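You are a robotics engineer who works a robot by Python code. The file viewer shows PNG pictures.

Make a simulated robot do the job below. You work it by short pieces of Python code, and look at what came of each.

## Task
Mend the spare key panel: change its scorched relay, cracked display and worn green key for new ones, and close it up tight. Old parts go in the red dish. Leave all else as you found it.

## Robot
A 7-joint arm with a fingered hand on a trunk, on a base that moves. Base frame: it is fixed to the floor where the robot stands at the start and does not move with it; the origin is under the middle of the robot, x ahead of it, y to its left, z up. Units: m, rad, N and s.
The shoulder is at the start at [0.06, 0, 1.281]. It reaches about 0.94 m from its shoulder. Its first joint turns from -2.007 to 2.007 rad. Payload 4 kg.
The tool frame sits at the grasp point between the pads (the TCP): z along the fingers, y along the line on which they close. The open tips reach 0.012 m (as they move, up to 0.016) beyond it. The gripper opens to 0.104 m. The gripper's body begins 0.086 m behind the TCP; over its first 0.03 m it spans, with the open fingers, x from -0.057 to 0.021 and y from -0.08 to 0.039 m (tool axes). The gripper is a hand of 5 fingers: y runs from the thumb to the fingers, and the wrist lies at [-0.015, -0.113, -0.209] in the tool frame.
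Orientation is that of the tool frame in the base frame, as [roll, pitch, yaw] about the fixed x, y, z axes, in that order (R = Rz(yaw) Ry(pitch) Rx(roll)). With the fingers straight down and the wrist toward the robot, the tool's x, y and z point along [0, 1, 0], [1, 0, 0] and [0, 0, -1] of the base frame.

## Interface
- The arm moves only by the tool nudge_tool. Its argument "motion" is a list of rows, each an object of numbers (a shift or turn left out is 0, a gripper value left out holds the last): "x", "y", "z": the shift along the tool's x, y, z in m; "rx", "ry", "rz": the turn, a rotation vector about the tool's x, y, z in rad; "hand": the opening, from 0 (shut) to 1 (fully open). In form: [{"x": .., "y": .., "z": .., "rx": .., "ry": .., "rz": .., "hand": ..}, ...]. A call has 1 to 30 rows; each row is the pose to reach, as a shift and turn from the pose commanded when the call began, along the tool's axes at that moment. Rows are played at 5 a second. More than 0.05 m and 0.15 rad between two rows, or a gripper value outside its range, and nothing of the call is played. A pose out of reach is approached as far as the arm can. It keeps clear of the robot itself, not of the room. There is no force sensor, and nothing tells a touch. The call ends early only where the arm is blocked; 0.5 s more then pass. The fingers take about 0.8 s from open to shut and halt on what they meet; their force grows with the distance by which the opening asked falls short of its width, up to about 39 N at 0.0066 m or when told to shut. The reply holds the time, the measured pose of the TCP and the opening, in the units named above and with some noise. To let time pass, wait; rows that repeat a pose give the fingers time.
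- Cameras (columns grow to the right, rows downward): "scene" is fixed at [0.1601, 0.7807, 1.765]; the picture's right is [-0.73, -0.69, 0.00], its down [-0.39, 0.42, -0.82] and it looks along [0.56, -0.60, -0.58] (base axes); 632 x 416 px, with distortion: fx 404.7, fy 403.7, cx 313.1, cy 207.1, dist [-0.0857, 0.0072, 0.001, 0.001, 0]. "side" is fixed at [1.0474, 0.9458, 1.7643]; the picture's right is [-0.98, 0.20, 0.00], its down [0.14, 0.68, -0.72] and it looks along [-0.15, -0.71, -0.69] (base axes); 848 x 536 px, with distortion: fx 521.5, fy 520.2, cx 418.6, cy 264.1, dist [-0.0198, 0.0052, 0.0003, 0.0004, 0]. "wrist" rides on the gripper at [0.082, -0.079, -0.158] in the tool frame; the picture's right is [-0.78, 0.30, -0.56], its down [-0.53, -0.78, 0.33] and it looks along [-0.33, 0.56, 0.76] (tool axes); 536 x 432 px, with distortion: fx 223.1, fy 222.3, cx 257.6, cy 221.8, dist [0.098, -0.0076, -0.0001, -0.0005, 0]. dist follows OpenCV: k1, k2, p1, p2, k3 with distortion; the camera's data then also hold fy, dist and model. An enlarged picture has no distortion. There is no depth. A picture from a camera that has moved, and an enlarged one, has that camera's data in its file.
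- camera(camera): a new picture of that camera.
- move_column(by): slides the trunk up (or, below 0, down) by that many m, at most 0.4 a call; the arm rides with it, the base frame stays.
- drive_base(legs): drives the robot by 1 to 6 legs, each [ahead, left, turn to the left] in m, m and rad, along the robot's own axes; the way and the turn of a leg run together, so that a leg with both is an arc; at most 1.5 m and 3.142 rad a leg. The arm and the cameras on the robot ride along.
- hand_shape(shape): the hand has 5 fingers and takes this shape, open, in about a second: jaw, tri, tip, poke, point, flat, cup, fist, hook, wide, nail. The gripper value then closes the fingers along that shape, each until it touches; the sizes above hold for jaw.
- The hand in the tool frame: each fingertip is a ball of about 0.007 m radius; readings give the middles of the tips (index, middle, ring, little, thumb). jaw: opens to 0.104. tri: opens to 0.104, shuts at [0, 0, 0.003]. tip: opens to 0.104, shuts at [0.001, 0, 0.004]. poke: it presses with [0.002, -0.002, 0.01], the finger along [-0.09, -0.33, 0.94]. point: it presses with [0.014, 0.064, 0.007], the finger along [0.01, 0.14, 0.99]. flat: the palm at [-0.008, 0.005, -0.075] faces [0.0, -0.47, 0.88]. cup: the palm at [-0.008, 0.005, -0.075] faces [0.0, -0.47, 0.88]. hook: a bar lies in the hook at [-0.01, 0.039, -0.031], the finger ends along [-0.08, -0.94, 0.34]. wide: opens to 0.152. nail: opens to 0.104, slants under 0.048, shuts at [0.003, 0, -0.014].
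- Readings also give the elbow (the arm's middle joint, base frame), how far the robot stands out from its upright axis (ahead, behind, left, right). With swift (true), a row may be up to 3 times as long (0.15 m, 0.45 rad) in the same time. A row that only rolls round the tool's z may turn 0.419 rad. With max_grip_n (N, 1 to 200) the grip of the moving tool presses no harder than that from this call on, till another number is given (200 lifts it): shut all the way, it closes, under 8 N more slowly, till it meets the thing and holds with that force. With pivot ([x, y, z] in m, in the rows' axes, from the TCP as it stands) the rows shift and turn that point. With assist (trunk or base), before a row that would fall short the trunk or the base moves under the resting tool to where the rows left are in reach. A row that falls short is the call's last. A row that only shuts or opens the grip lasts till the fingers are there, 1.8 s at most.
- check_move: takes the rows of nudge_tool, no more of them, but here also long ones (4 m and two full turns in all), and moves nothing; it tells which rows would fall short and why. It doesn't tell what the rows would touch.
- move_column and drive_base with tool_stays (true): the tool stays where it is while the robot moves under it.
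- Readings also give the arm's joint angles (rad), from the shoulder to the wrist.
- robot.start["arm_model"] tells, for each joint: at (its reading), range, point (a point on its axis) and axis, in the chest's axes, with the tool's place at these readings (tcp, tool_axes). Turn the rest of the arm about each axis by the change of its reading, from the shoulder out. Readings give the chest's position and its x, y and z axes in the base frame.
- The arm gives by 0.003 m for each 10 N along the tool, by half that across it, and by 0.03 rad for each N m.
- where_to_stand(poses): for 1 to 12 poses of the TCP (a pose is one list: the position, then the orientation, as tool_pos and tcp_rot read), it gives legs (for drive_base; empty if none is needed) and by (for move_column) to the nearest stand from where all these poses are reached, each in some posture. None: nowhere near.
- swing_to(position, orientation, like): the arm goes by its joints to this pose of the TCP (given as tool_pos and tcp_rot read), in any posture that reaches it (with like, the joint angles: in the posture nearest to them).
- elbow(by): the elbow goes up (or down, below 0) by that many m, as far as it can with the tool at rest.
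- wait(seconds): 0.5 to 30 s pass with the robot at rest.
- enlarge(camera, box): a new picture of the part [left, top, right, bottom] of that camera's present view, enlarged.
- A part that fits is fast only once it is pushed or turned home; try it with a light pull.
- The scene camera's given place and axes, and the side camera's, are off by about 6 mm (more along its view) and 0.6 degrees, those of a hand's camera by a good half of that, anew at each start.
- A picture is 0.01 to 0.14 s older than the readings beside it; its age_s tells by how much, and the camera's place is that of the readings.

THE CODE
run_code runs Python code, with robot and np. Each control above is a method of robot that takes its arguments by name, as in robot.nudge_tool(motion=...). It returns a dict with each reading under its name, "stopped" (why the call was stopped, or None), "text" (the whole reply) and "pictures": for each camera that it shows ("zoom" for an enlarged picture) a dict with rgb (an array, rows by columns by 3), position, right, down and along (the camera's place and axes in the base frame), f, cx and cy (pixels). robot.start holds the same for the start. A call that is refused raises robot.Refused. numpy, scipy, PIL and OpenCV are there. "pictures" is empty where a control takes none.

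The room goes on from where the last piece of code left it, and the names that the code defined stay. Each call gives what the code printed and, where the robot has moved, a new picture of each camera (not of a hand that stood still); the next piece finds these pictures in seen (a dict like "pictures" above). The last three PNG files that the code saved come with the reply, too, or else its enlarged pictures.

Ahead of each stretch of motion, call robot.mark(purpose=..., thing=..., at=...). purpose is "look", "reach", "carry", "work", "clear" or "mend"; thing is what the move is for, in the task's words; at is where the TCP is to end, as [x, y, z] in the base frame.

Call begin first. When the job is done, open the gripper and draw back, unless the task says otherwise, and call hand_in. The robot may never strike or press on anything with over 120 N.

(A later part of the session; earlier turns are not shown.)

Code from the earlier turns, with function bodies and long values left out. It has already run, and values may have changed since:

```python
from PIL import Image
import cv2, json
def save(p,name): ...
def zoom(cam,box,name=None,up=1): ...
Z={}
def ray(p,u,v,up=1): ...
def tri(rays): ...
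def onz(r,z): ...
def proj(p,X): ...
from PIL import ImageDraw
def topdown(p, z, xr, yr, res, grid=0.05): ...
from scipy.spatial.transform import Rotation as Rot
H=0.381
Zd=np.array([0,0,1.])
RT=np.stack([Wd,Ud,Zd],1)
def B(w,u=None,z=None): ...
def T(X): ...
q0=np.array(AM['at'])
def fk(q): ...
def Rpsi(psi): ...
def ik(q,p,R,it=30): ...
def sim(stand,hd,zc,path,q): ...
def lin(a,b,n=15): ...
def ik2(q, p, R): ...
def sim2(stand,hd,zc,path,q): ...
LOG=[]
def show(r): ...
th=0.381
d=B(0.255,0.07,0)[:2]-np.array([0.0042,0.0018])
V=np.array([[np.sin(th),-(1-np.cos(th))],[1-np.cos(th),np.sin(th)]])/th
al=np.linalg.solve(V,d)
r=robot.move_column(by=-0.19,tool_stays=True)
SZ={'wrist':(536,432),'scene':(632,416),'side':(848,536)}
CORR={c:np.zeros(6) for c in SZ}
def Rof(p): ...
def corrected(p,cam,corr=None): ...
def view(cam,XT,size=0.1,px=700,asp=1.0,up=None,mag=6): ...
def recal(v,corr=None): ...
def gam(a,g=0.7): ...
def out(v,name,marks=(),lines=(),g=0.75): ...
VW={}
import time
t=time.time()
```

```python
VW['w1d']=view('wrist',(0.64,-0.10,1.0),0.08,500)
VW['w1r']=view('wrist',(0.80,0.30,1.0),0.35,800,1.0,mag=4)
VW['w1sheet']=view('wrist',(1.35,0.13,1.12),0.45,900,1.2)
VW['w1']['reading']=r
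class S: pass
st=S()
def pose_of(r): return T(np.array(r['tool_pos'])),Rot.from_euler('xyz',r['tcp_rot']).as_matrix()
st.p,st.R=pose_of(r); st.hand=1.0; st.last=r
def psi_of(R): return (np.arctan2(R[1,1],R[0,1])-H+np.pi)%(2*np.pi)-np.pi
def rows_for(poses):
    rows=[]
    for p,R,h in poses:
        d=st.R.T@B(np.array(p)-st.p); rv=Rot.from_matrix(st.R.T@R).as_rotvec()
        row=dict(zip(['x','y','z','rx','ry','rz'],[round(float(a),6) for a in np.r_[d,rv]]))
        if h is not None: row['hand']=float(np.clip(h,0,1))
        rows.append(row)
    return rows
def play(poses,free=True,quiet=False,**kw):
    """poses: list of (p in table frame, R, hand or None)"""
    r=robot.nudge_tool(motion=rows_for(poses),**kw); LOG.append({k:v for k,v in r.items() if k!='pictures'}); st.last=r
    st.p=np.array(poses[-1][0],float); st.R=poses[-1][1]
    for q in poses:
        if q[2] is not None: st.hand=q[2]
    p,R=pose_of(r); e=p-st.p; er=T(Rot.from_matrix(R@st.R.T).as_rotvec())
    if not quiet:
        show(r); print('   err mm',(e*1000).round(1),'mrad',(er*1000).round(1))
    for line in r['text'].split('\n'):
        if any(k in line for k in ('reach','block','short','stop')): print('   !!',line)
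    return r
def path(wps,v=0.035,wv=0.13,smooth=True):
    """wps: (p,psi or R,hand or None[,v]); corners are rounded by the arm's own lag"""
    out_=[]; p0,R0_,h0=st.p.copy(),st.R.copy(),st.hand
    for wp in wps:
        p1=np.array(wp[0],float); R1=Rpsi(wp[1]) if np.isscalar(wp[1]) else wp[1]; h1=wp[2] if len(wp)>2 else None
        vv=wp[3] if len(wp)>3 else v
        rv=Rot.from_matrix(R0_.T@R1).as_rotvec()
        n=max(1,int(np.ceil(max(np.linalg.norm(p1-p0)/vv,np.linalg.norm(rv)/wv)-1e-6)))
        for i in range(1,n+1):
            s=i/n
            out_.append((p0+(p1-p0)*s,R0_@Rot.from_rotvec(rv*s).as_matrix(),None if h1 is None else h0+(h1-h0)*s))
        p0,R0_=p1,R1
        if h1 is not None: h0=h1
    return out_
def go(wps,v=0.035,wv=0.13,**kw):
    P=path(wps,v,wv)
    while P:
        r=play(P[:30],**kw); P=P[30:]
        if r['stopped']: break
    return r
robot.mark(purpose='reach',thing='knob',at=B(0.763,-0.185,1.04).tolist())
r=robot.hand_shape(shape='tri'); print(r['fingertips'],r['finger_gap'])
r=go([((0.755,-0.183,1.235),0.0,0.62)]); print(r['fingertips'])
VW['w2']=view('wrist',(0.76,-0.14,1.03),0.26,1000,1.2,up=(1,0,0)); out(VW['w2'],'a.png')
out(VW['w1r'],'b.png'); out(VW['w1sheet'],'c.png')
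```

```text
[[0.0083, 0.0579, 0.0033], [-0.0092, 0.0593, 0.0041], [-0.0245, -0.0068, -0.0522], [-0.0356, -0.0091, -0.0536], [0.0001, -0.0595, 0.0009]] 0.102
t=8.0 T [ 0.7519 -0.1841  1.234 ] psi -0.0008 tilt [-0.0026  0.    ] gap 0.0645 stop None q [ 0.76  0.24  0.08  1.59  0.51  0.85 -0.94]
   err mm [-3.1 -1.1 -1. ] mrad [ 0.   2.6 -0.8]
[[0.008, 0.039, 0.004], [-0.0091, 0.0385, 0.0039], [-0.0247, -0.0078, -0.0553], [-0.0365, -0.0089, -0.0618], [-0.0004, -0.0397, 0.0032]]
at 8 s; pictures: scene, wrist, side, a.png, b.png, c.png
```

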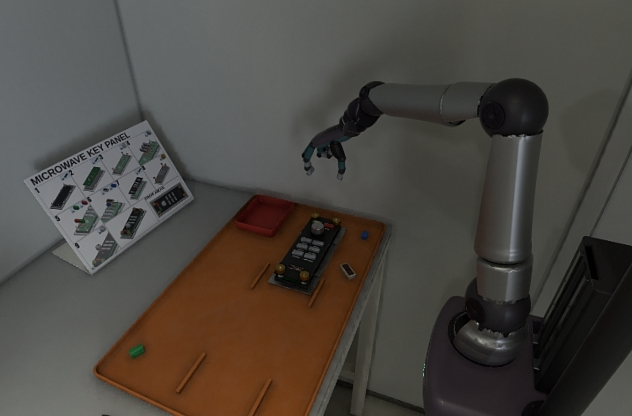

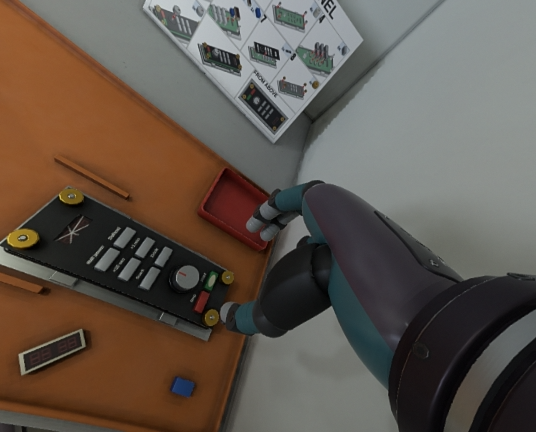

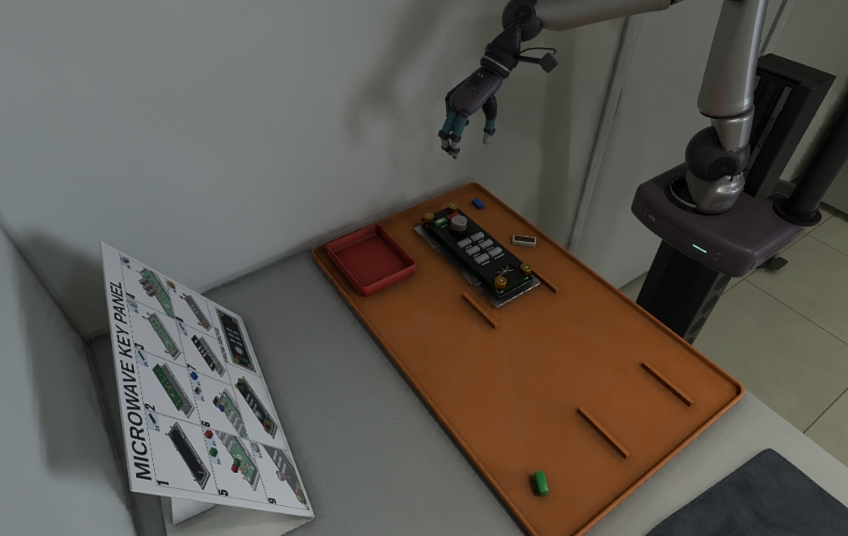

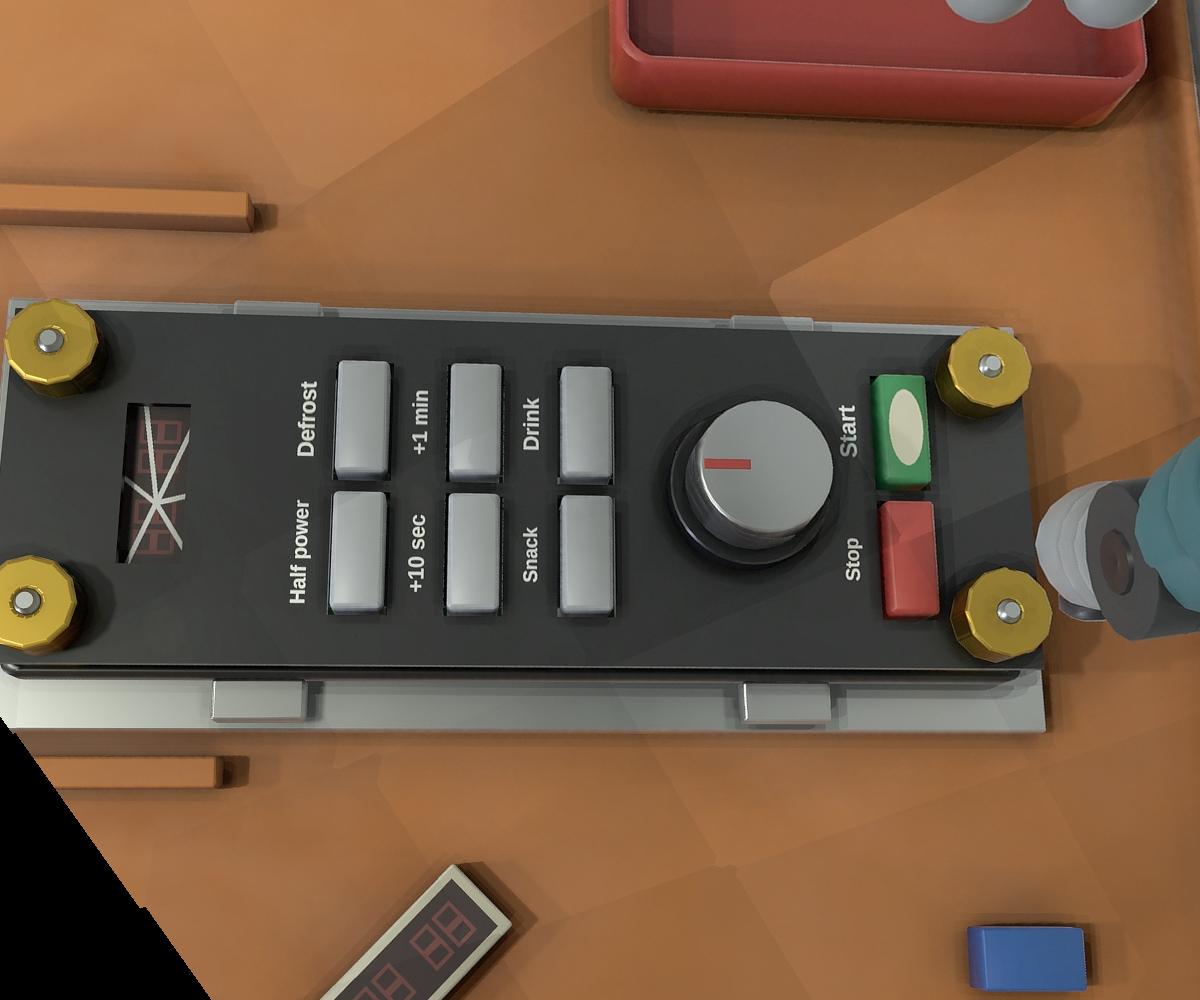

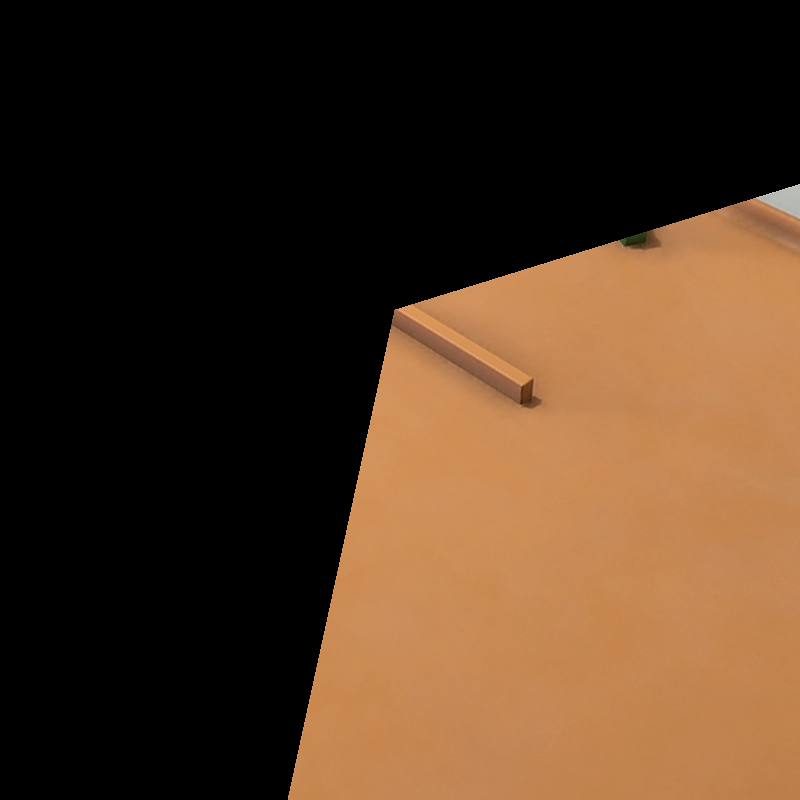

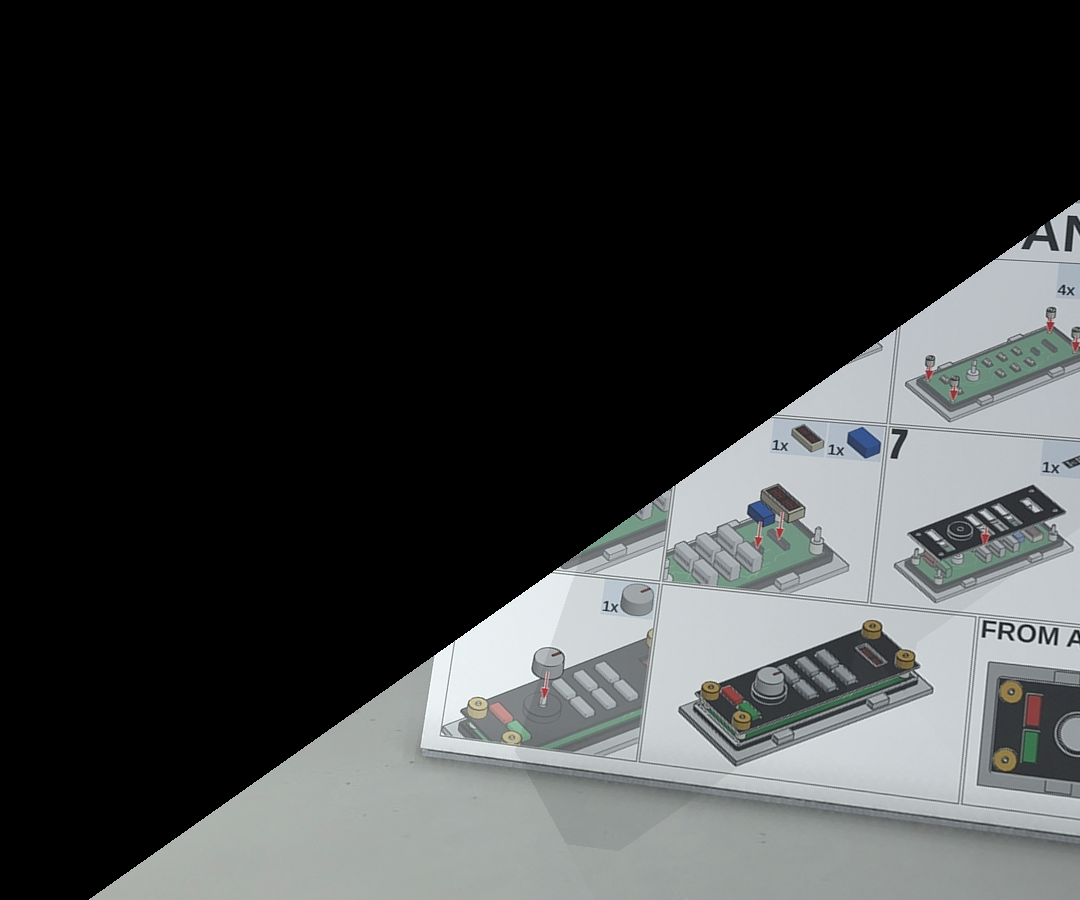

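```python
def camtool(r,p):
    R=Rot.from_euler('xyz',r['tcp_rot']).as_matrix(); return R.T@(np.array(p['position'])-np.array(r['tool_pos'])),R.T@Rof(p)
for rr,p in [(robot.start,robot.start['pictures']['wrist']),(LOG[1],VW['w1']['raw']),(r,r['pictures']['wrist']),(r,VW['w2']['raw']),(r,seen['wrist'])]:
    t_,R_=camtool(rr,p); print(t_,Rot.from_matrix(R_).as_rotvec())
print(r['text'])
VW['w2sheet']=view('wrist',(1.35,-0.05,1.12),0.40,900,1.2)
VW['c2h']=view('scene',st.p+[0,0,0.01],0.14,600,1.2); VW['s2h']=view('side',st.p+[0,0,0.01],0.14,600,1.2); VW['w2h']=view('wrist',st.p,0.12,800,1.2)
def cat(ims,name):
    W_=sum(i.width for i in ims); H_=max(i.height for i in ims); o=Image.new('RGB',(W_,H_)); x=0
    for i in ims: o.paste(i,(x,0)); x+=i.width
    o.save(name)
def tips(r):
    p,R=pose_of(r); return np.array([p+T(R@np.array(t)) for t in r['fingertips']])
tp=tips(r)
cat([out(VW['c2h'],None,tp),out(VW['s2h'],None,tp)],'a.png'); out(VW['w2h'],'b.png',tp); out(VW['w2sheet'],'c.png')
```

```text
Traceback (most recent call last):
  File "code13", line 3, in <module>
    for rr,p in [(robot.start,robot.start['pictures']['wrist']),(LOG[1],VW['w1']['raw']),(r,r['pictures']['wrist']),(r,VW['w2']['raw']),(r,seen['wrist'])]:
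                                                                                            ~~~~~~~~~~~~~^^^^^^^^^
KeyError: 'wrist'
at 8 s; pictures: none, as the robot has not moved
```

```python
for rr,p in [(robot.start,robot.start['pictures']['wrist']),(LOG[1],VW['w1']['raw']),(r,VW['w2']['raw']),(r,seen['wrist'])]:
    t_,R_=camtool(rr,p); print(t_,Rot.from_matrix(R_).as_rotvec())
print(r['text'])
VW['w2sheet']=view('wrist',(1.35,-0.05,1.12),0.40,900,1.2)
VW['c2h']=view('scene',st.p+[0,0,0.01],0.14,600,1.2); VW['s2h']=view('side',st.p+[0,0,0.01],0.14,600,1.2); VW['w2h']=view('wrist',st.p,0.12,800,1.2)
def cat(ims,name):
    W_=sum(i.width for i in ims); H_=max(i.height for i in ims); o=Image.new('RGB',(W_,H_)); x=0
    for i in ims: o.paste(i,(x,0)); x+=i.width
    o.save(name)
def tips(r):
    p,R=pose_of(r); return np.array([p+T(R@np.array(t)) for t in r['fingertips']])
tp=tips(r)
cat([out(VW['c2h'],None,tp),out(VW['s2h'],None,tp)],'a.png'); out(VW['w2h'],'b.png',tp); out(VW['w2sheet'],'c.png')
```

```text
[ 0.0817 -0.0793 -0.1597] [-0.6724  0.6724  2.5073]
[ 0.0804 -0.0807 -0.1594] [-0.6716  0.6689  2.5063]
[ 0.0811 -0.0809 -0.1596] [-0.6744  0.6746  2.5033]
[ 0.0811 -0.0809 -0.1596] [-0.6744  0.6746  2.5033]
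clock: 8.0
tool_pos: [0.7664, 0.1087, 1.234]
tcp_rot: [-3.139, 0.0, 1.951]
finger_gap: 0.0645
shape: tri
fingertips: [[0.008, 0.039, 0.004], [-0.0091, 0.0385, 0.0039], [-0.0247, -0.0078, -0.0553], [-0.0365, -0.0089, -0.0618], [-0.0004, -0.0397, 0.0032]]
joint angles: [0.761, 0.244, 0.077, 1.587, 0.506, 0.853, -0.939]
elbow: [0.3437, 0.1543, 1.5348]
joints allow a turn about the tool's z of: [2.793, -1.745]
trunk travel left (down, up): [-0.775, 0.215]
robot x, y, heading: [0.2076, 0.1581, 0.377]
stands out: [0.569, 0.276, 0.276, 0.33]
chest position: [0.2094, 0.1615, 1.1952]
chest axes: [[0.9282, 0.3721, -0.0009], [-0.3721, 0.9282, 0.0001], [0.0009, 0.0002, 1.0]]
at 8 s; pictures: a.png, b.png, c.png
```

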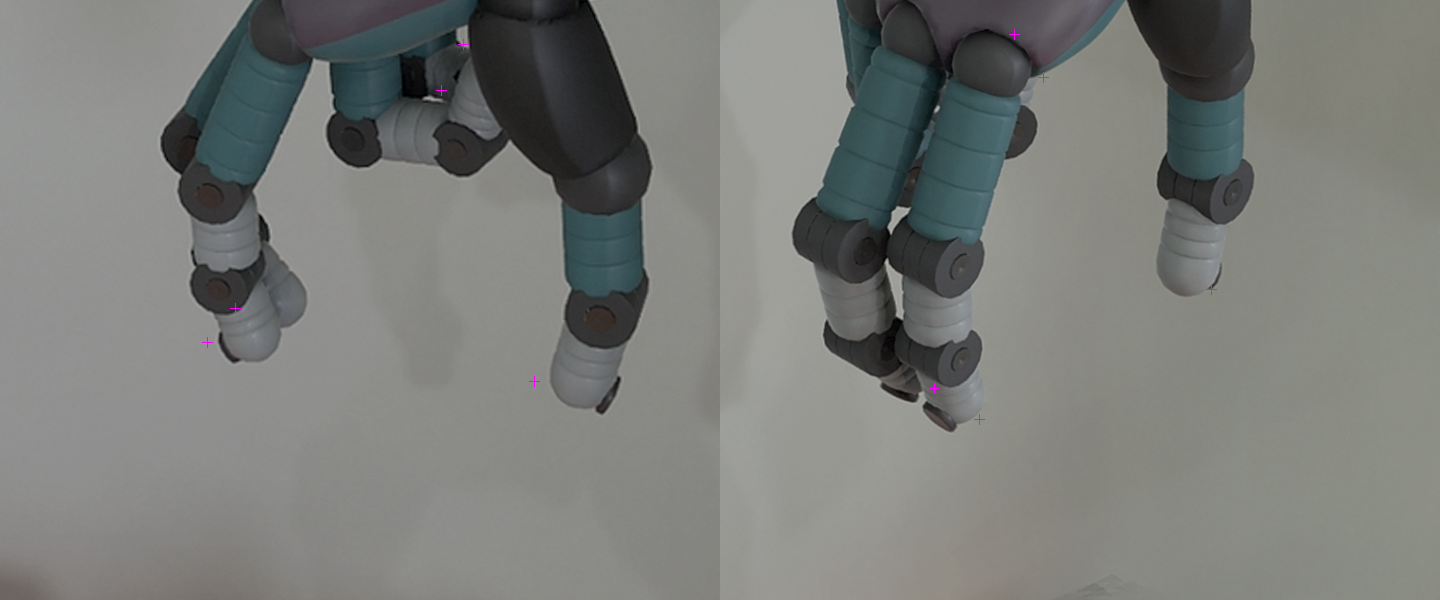

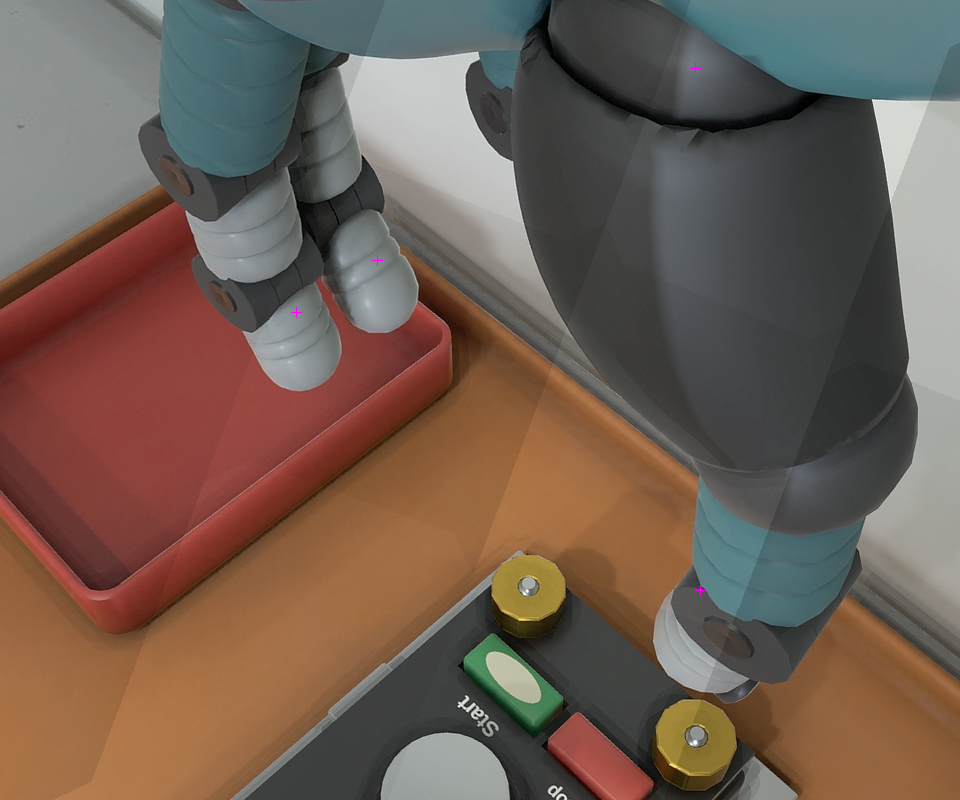

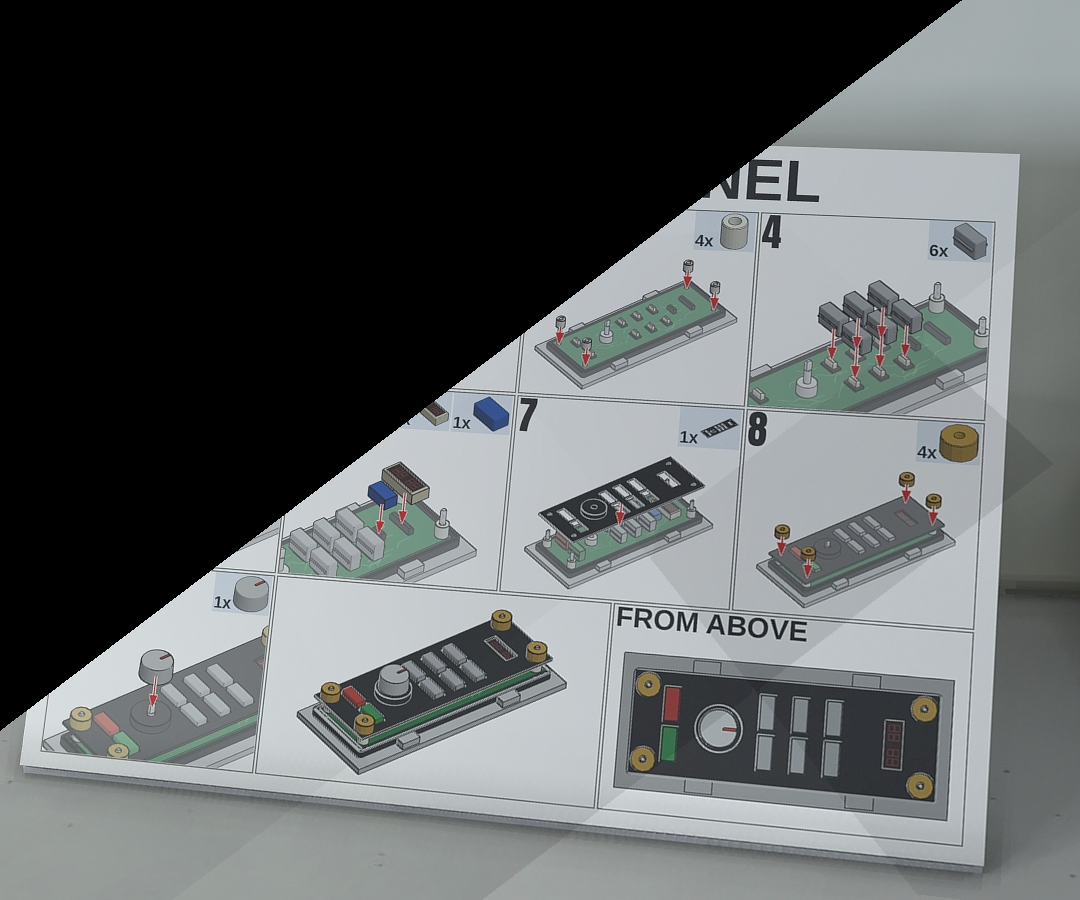

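```python
VW['csheet']=view('scene',(1.33,0.08,1.14),0.42,900,1.3); VW['ssheet']=view('side',(1.33,0.08,1.14),0.50,1000,1.0)
out(VW['csheet'],'a.png'); out(VW['ssheet'],'b.png')
def asview(z,cam):
    v=dict(z); v['cam']=cam; v['raw']={k:z[k] for k in ('position','right','down','along')}; v['Rloc']=np.eye(3); return v
for k in ('w0','w0a','w0b'): VW[k]=asview(Z[k],'wrist')
VW['s3']=view('side',(0.83,0.31,1.0),0.32,800,1.5); VW['c3']=view('scene',(0.83,0.31,1.0),0.3,800,1.5)
cat([out(VW['s3'],None),],'c.png')
```

```text
at 8 s; pictures: a.png, b.png, c.png
```

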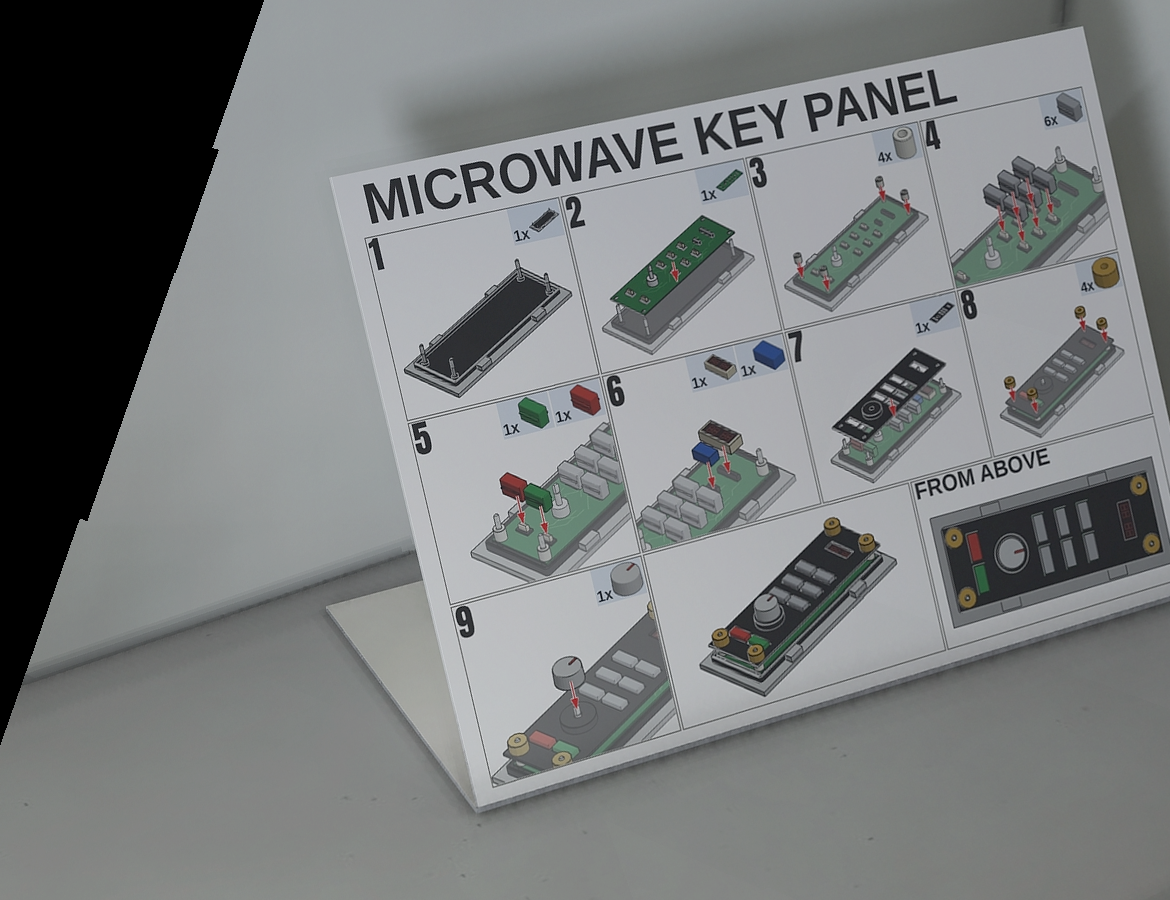

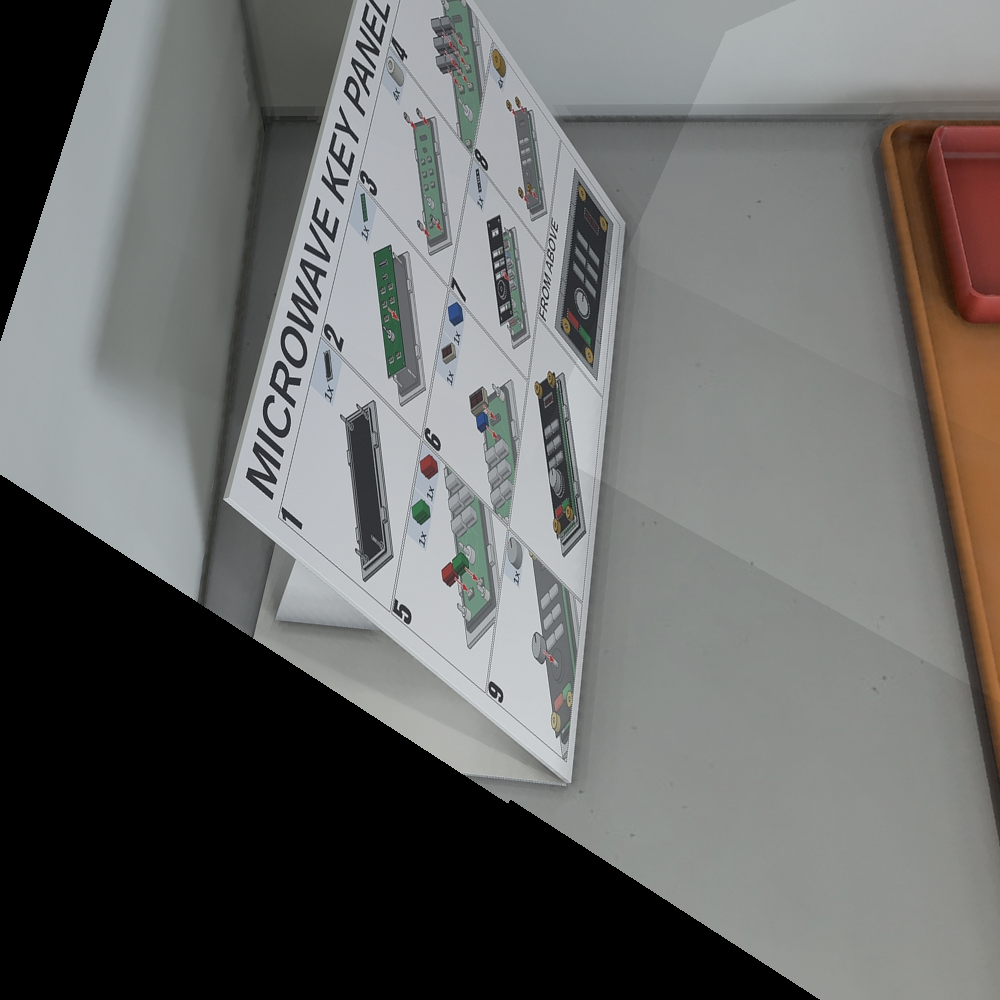

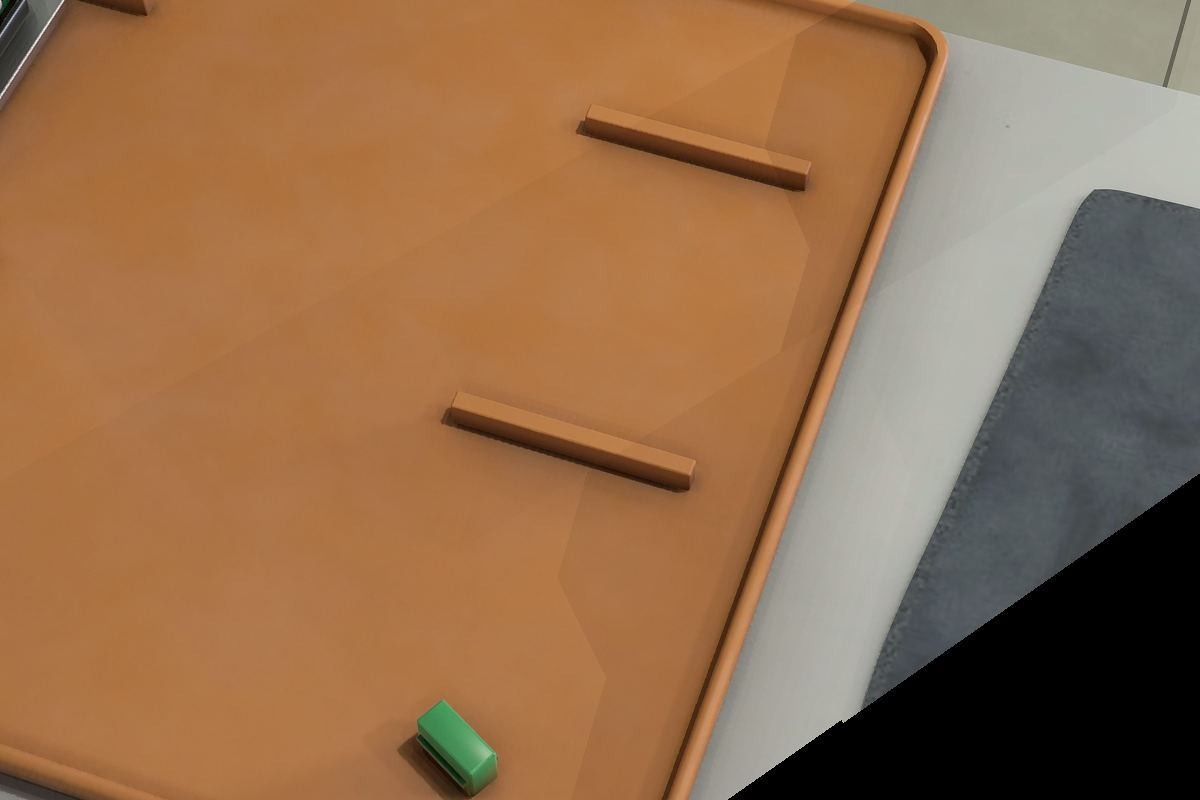

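```python
from scipy.optimize import least_squares
OBS={}   # (view,point)->(u,v,sigma_px)
def ob(vk,sig=1.2,up=1,**pts):
    for n,(u,v) in pts.items(): OBS[(vk,n)]=((u+0.5)/up-0.5,(v+0.5)/up-0.5,sig)
ob('w1',C=(128,438),D=(182,656),B=(1157,356),crack=(279,566),bD=(143,880),bB=(1257,510),bC=(56,490),pD=(152,752),pB=(1217,414),p1=(528,432),p10=(573,545))
ob('w2',C=(48,340),D=(24,601),A=(991,364),B=(1009,609),crack=(157,503),p1=(421,451),p10=(417,588),pB=(1044,668),bB=(1046,731),km=(728,464))
ob('s0',A=(233,271),B=(404,178),C=(816,698),D=(989,578),crack=(845,630),p1=(640,520),p10=(733,461),km=(484,301),pA=(175,305),pC=(819,783),pD=(1055,617),bD=(1110,684))
ob('c0',A=(587,137),B=(790,183),C=(249,645),D=(482,710),crack=(420,664),p1=(467,488),p10=(586,519),km=(599,263),pB=(843,204),pC=(188,703),bB=(891,266),bC=(133,792))
del OBS[('s0','pA')]
ob('w0a',A=(353,183),B=(338,289),km=(151,67))
ob('csheet',g1=(785,331),g2=(958,288),g3=(641,553),g4=(909,481),g5=(946,649),g6=(681,729),g7=(493,787),g8=(920,122))
ob('w2sheet',g1=(515,394),g2=(745,407),g3=(276,573),g4=(610,602),g5=(596,807),g6=(254,773),g7=(41,750),g8=(759,212))
ob('w1sheet',g2=(0,0),g1=(888,425),g3=(660,581),g4=(975,616),g5=(959,803),g6=(638,762),g7=(441,736)); del OBS[('w1sheet','g2')]
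ob('ssheet',sig=2,g1=(453,283),g2=(474,152),g3=(509,526),g4=(536,320),g5=(602,395))
ob('c2h',sig=2,f2i=(253,334),f2m=(279,300),f2t=(581,378)); ob('s2h',sig=2,f2i=(236,396),f2t=(468,266)); ob('w2h',sig=2.5,f2i=(299,348),f2m=(380,294))
ob('w2h',sig=6,f2t=(706,640))
PRI={'f2i':(tp[0],0.0006),'f2m':(tp[1],0.0006),'f2t':(tp[4],0.0006)}
LEVEL=[['A','B','C','D'],['pB','pC','pD','p1','p10'],['bB','bC','bD']]
PTS={}; POSE={}
def pkey(v): return tuple(np.round(v['raw']['position'],4))
def locdir(v,u,w):
    d=v['Rloc']@np.array([(u-v['cx'])/v['f'],(w-v['cy'])/v['f'],1]); return d/np.linalg.norm(d)
def ba(sp=0.0004,sr=0.001,verbose=True):
    names=sorted({n for _,n in OBS}); cnt={n:sum(1 for k in OBS if k[1]==n) for n in names}
    names=[n for n in names if cnt[n]>1 or n in PRI]
    obs=[(k,o) for k,o in OBS.items() if k[1] in names]
    cams=list(SZ); pk=sorted({pkey(VW[k[0]]) for k,_ in obs if VW[k[0]]['cam']=='wrist'})
    for n in names:
        if n not in PTS: PTS[n]=PRI[n][0] if n in PRI else T(tri([ray(recal(VW[k[0]]),o[0],o[1]) for k,o in obs if k[1]==n])[0])
    x0=np.r_[np.concatenate([CORR[c] for c in cams]),np.zeros(6*len(pk)),np.concatenate([PTS[n] for n in names])]
    ci=np.array([cams.index(VW[k[0]]['cam']) for k,_ in obs]); pi=np.array([pk.index(pkey(VW[k[0]])) if VW[k[0]]['cam']=='wrist' else len(pk) for k,_ in obs]); ni=np.array([names.index(k[1]) for k,_ in obs])
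    Rr=np.array([Rof(VW[k[0]]['raw']) for k,_ in obs]); Pr=np.array([VW[k[0]]['raw']['position'] for k,_ in obs]); Rl=np.array([VW[k[0]]['Rloc'] for k,_ in obs])
    F=np.array([[VW[k[0]][a] for a in ('f','cx','cy')] for k,_ in obs]); UV=np.array([o for _,o in obs])
    def res(x,raw=False):
        C=x[:18].reshape(3,6); Pn=np.r_[x[18:18+6*len(pk)].reshape(-1,6),np.zeros((1,6))]; X=x[18+6*len(pk):].reshape(-1,3)
        c=C[ci]+Pn[pi]; d=np.einsum('nji,nj->ni',Rr,X[ni]@RT.T-Pr)-c[:,3:]
        d=Rot.from_rotvec(-c[:,:3]).apply(d); d=np.einsum('nji,nj->ni',Rl,d)
        e=d[:,:2]/d[:,2:]*F[:,:1]+F[:,1:]-UV[:,:2]
        if raw: return e,d[:,2]/F[:,0]
        o=[(e/UV[:,2:]).ravel()]
        for i,cn in enumerate(cams): o.append(C[i]/(np.r_[[0.006]*3,[0.004]*3] if cn=='wrist' else np.r_[[0.01]*3,[0.008]*3]))
        o.append((Pn[:-1]/np.r_[[sr]*3,[sp]*3]).ravel())
        for n in names:
            if n in PRI: o.append((X[names.index(n)]-PRI[n][0])/PRI[n][1])
        for g in LEVEL:
            z=np.array([X[names.index(n),2] for n in g if n in names])
            if len(z)>1: o.append((z-z.mean())/0.0001)
        return np.concatenate(o)
    s=least_squares(res,x0,x_scale=0.001,loss='soft_l1',f_scale=2.0); x=s.x
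    for i,c in enumerate(cams): CORR[c]=x[6*i:6*i+6]
    for i,k in enumerate(pk): POSE[k]=x[18+6*i:24+6*i]
    for i,n in enumerate(names): PTS[n]=x[18+6*len(pk)+3*i:][:3]
    e,sc=res(x,True); cov=np.linalg.inv(s.jac.T@s.jac); sd=np.sqrt(np.diag(cov))
    if verbose:
        for i,c in enumerate(cams): print(c,(CORR[c]*1000).round(1),'+-',(sd[6*i:6*i+6]*1000).round(1))
        for k in pk: print('pose',T(np.array(k)),(POSE[k]*1000).round(2))
        print('rms px',np.sqrt((e**2).mean()),'n',len(obs))
        for (k,o),ee,s_ in zip(obs,e,sc):
            if np.linalg.norm(ee)>2.5*o[2]: print('  out',k,ee.round(1),'mm',(ee*s_*1000).round(1))
    return {n:sd[18+6*len(pk)+3*i:][:3] for i,n in enumerate(names)}
sd=ba()
for n in PTS: print(n,PTS[n],(sd[n]*1000).round(2))
```

```text
wrist [ 5.9  6.4  3.7  4.  -1.2  2.3] +- [2.  2.  1.5 0.8 0.8 0.8]
scene [ 0.2 -8.3 -6.9 -1.1  1.   8.4] +- [1.9 2.3 1.6 2.4 2.  2.5]
side [-2.6  0.6  5.1  3.4  2.9 -1.3] +- [1.8 3.1 1.9 3.1 2.1 2.4]
pose [ 0.171  -0.1764  1.4011] [ 0.11 -0.05 -0.1  -0.03 -0.02 -0.01]
pose [ 0.478  -0.0273  1.4011] [ 1.16  0.61 -0.21  0.01  0.09 -0.16]
pose [ 0.6715 -0.103   1.3938] [-1.11 -0.38  0.42  0.05 -0.08  0.2 ]
rms px 0.9223608614921662 n 82
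  out ('ssheet', 'g4') [ 1.3 -5.1] mm [ 0.8 -3.1]
A [ 0.8026 -0.247   1.0439] [0.63 0.77 0.74]
B [ 0.7368 -0.2475  1.0439] [0.62 0.75 0.74]
C [ 0.8013 -0.0052  1.0439] [0.63 0.67 0.74]
D [ 0.7355 -0.0054  1.0439] [0.6  0.67 0.74]
bB [ 0.7102 -0.2713  1.0027] [0.72 0.89 0.88]
bC [0.827  0.0186 1.0027] [0.78 0.77 0.88]
bD [0.7086 0.0176 1.0027] [0.7  0.74 0.88]
crack [ 0.7645 -0.0307  1.0267] [0.62 0.66 0.83]
f2i [ 0.7907 -0.1763  1.23  ] [0.43 0.45 0.45]
f2m [ 0.7905 -0.1932  1.2301] [0.45 0.48 0.48]
f2t [ 0.7121 -0.1842  1.2307] [0.44 0.48 0.47]
g1 [ 1.3566 -0.0446  1.152 ] [1.79 1.28 1.37]
g2 [ 1.3463 -0.1446  1.1527] [1.77 1.33 1.38]
g3 [1.3259 0.06   1.0756] [1.78 1.28 1.45]
g4 [ 1.3093 -0.0891  1.0754] [1.73 1.26 1.43]
g5 [ 1.2669 -0.0857  1.0002] [1.64 1.25 1.49]
g6 [1.2837 0.0642 0.9991] [1.85 1.27 1.59]
g7 [1.2941 0.1633 0.9991] [1.91 1.36 1.64]
g8 [ 1.3887 -0.1486  1.2275] [2.1  1.39 1.43]
km [ 0.7692 -0.1726  1.0589] [0.56 0.66 0.77]
p1 [ 0.7788 -0.0974  1.0308] [0.6  0.64 0.77]
p10 [ 0.7427 -0.0973  1.0308] [0.59 0.63 0.77]
pB [ 0.7238 -0.2605  1.0308] [0.66 0.79 0.77]
pC [0.8134 0.0085 1.0308] [0.68 0.73 0.77]
pD [0.7225 0.007  1.0308] [0.66 0.71 0.77]
at 8 s; pictures: none, as the robot has not moved
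```

```python
r=robot.move_column(by=-0.11); show(r); LOG.append(r); st.last=r
st.p=st.p+[0,0,-0.11]; print(st.p)
VW['w3']=view('wrist',(0.765,-0.17,1.035),0.2,1000,1.2); out(VW['w3'],'a.png',list(PTS.values())+list(tips(r)))
print(camtool(r,VW['w3']['raw'])[0])
```

```text
t=9.9 T [ 0.7515 -0.1839  1.1269] psi 0.0002 tilt [-0.0026 -0.    ] gap 0.0645 stop None q [ 0.78  0.24  0.1   1.58  0.5   0.86 -0.93]
[ 0.755 -0.183  1.125]
[ 0.081  -0.0803 -0.1573]
at 10 s; pictures: scene, wrist, side, a.png
```

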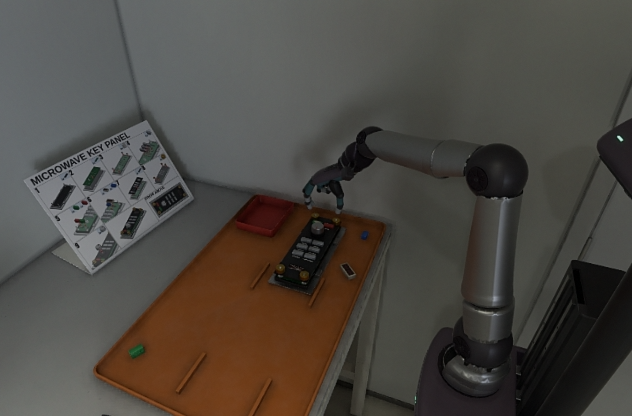

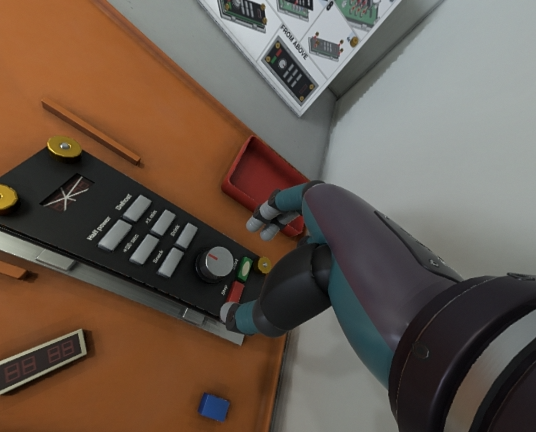

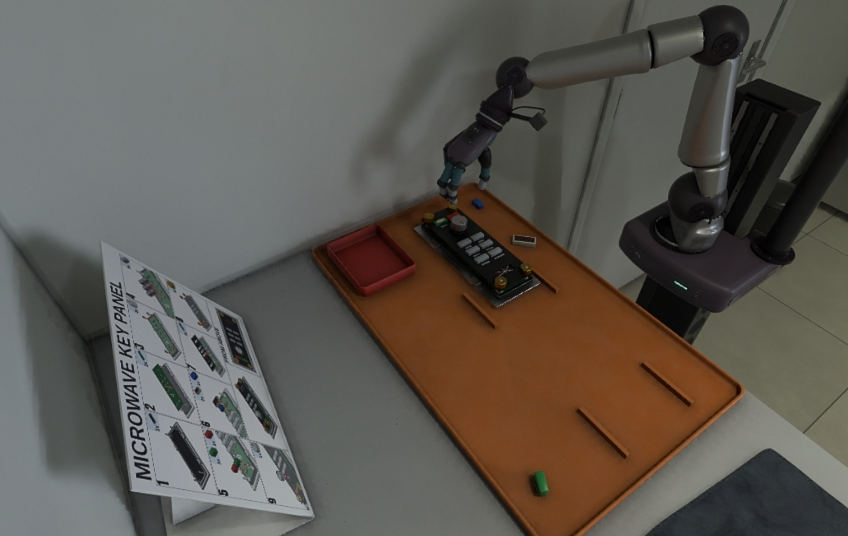

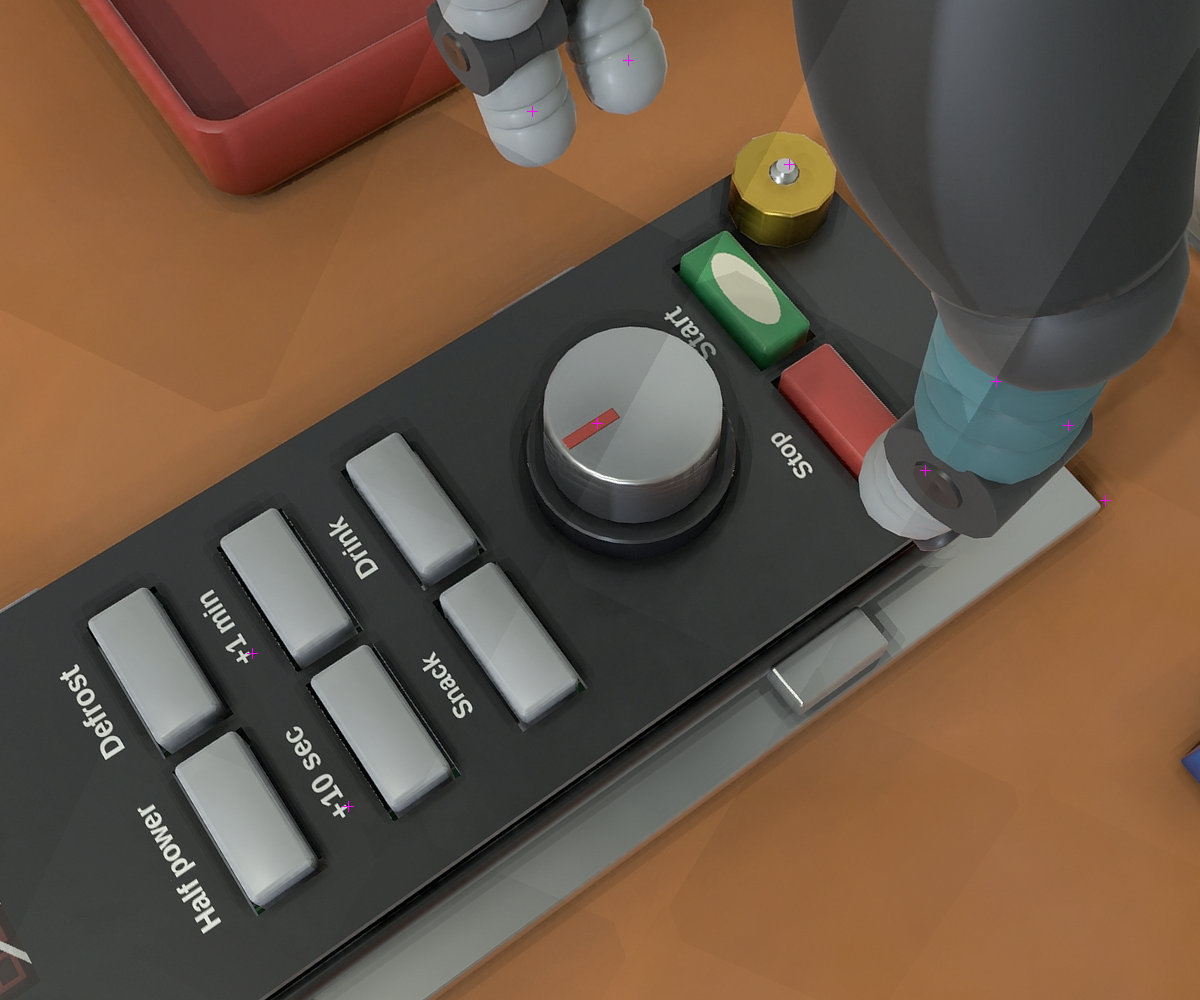

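```python
def cal(v,pose=True):
    c=CORR[v['cam']]+(POSE.get(pkey(v),0) if pose and v['cam']=='wrist' else 0); return recal(v,c)
def rect(v,c,hw,hu,res=0.00015,gray=True,pose=True):
    v=cal(v,pose); ws=np.arange(-int(hw/res),int(hw/res)+1)*res; us=np.arange(-int(hu/res),int(hu/res)+1)*res
    Wg,Ug=np.meshgrid(c[0]-ws,c[1]-us,indexing='ij'); P=np.stack([Wg,Ug,np.full_like(Wg,c[2])],-1)@RT.T
    uv=proj(v,P).astype(np.float32); im=cv2.remap(v['rgb'],uv[...,0],uv[...,1],cv2.INTER_CUBIC)
    return im.astype(np.float32).mean(-1) if gray else im
TPL={}
def mktpl(name,vk,c,hw,hu): TPL[name]=(rect(VW[vk],c,hw,hu),hw,hu); PTS[name]=np.array(c,float)
def match(v,name,c=None,rad=0.005,res=0.00015):
    t,hw,hu=TPL[name]; c=PTS[name] if c is None else c
    im=rect(v,c,hw+rad,hu+rad); m=cv2.matchTemplate(cv2.GaussianBlur(im,(0,0),1.5),cv2.GaussianBlur(t,(0,0),1.5),cv2.TM_CCOEFF_NORMED)
    i,j=np.unravel_index(np.argmax(m),m.shape)
    if not(0<i<m.shape[0]-1 and 0<j<m.shape[1]-1): return None,0
    di=0.5*(m[i-1,j]-m[i+1,j])/(m[i-1,j]-2*m[i,j]+m[i+1,j]); dj=0.5*(m[i,j-1]-m[i,j+1])/(m[i,j-1]-2*m[i,j]+m[i,j+1])
    return np.array(c)-np.array([(i+di-(m.shape[0]-1)/2)*res,(j+dj-(m.shape[1]-1)/2)*res,0]),m[i,j]
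def auto(vk,names=None,thr=0.8,verbose=False):
    v=VW[vk]; n=[]
    for name in names or TPL:
        X,s=match(v,name)
        if X is not None and s>thr:
            u,w=proj(cal(v),B(X)); scale=np.linalg.norm(B(X)-v['position'])/v['f']
            OBS[(vk,name)]=(u,w,max(0.4,0.00012/scale)); n.append(name)
            if verbose: print(vk,name,((X-PTS[name])*1000).round(2),round(s,2))
    return n
ob('w3',sig=1.5,A=(784,167),km=(591,428),p1=(245,656),p10=(341,810),bB=(1100,505)); ba(verbose=False)
zp=PTS['p1'][2]
def at(vk,u,w,z): return T(onz(ray(cal(VW[vk]),u,w),z))
for n,(u,w,hw) in dict(Ldef=(307,419,0.012),Lhalf=(300,552,0.015),L1=(421,423,0.01),L10=(417,553,0.012),Ldr=(531,424,0.009),Lsn=(531,555,0.009),Lsta=(848,431,0.008),Lsto=(853,559,0.008)).items():
    mktpl(n,'w2',at('w2',u,w,zp),hw,0.0028)
mktpl('Tcr','w2',PTS['crack'],0.008,0.005); mktpl('Tkm','w2',PTS['km'],0.004,0.008)
LEVEL[1]+=[n for n in TPL if n[0]=='L']
for vk in ['w0a','w0b','w1','w2','w3','s0','c0']: print(vk,auto(vk))
sd=ba()
for n in 'ABCD': print(n,PTS[n],(sd[n]*1000).round(2))
print(PTS['p1'],PTS['km'])
```

```text
w0a ['Lsn', 'Lsta', 'Lsto', 'Tkm']
w0b ['Ldr', 'Lsn']
w1 ['Ldef', 'Lhalf', 'L1', 'L10', 'Ldr', 'Lsn', 'Lsto', 'Tcr']
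w2 ['Ldef', 'Lhalf', 'L1', 'L10', 'Ldr', 'Lsn', 'Lsta', 'Lsto', 'Tcr', 'Tkm']
w3 ['Ldef', 'Lhalf', 'L1', 'L10', 'Ldr', 'Lsn', 'Lsto', 'Tkm']
s0 ['Ldef', 'Lhalf', 'L1', 'L10', 'Ldr', 'Lsn', 'Lsta', 'Tcr']
c0 ['Ldef', 'Lhalf', 'L1', 'L10', 'Ldr', 'Lsn', 'Lsto', 'Tcr', 'Tkm']
wrist [ 6.6  4.5  3.5  4.8 -0.8  2.2] +- [1.4 1.4 1.3 0.6 0.6 0.7]
scene [-1.3 -8.8 -7.2 -0.7 -0.5  7.1] +- [1.4 1.7 1.3 1.8 1.6 1.8]
side [-2.8  1.7  4.4  2.4  3.2 -2.2] +- [1.5 2.4 1.5 2.6 1.7 1.8]
pose [ 0.171  -0.1764  1.4011] [-0.02  0.16 -0.36 -0.04  0.08  0.08]
pose [ 0.478  -0.0273  1.4011] [ 1.54  0.28  0.31 -0.1  -0.01 -0.06]
pose [ 0.6715 -0.103   1.3938] [-0.96 -0.77  1.04 -0.25 -0.25  0.13]
pose [ 0.6716 -0.1029  1.2844] [-0.17  0.41 -0.85  0.49  0.16 -0.13]
rms px 0.808086494604998 n 136
  out ('s0', 'pD') [-0.7 -3.2] mm [-0.2 -0.9]
  out ('ssheet', 'g4') [ 1.4 -4.8] mm [ 0.8 -2.9]
  out ('w0a', 'Lsn') [-0.4  4.5] mm [-0.1  1.6]
A [ 0.8026 -0.2466  1.0439] [0.55 0.62 0.61]
B [ 0.7367 -0.2471  1.0439] [0.54 0.62 0.61]
C [ 0.8013 -0.0047  1.0439] [0.57 0.6  0.61]
D [ 0.7354 -0.005   1.0439] [0.54 0.59 0.61]
[ 0.7787 -0.0968  1.0313] [ 0.7692 -0.1722  1.0588]
at 10 s; pictures: none, as the robot has not moved
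```

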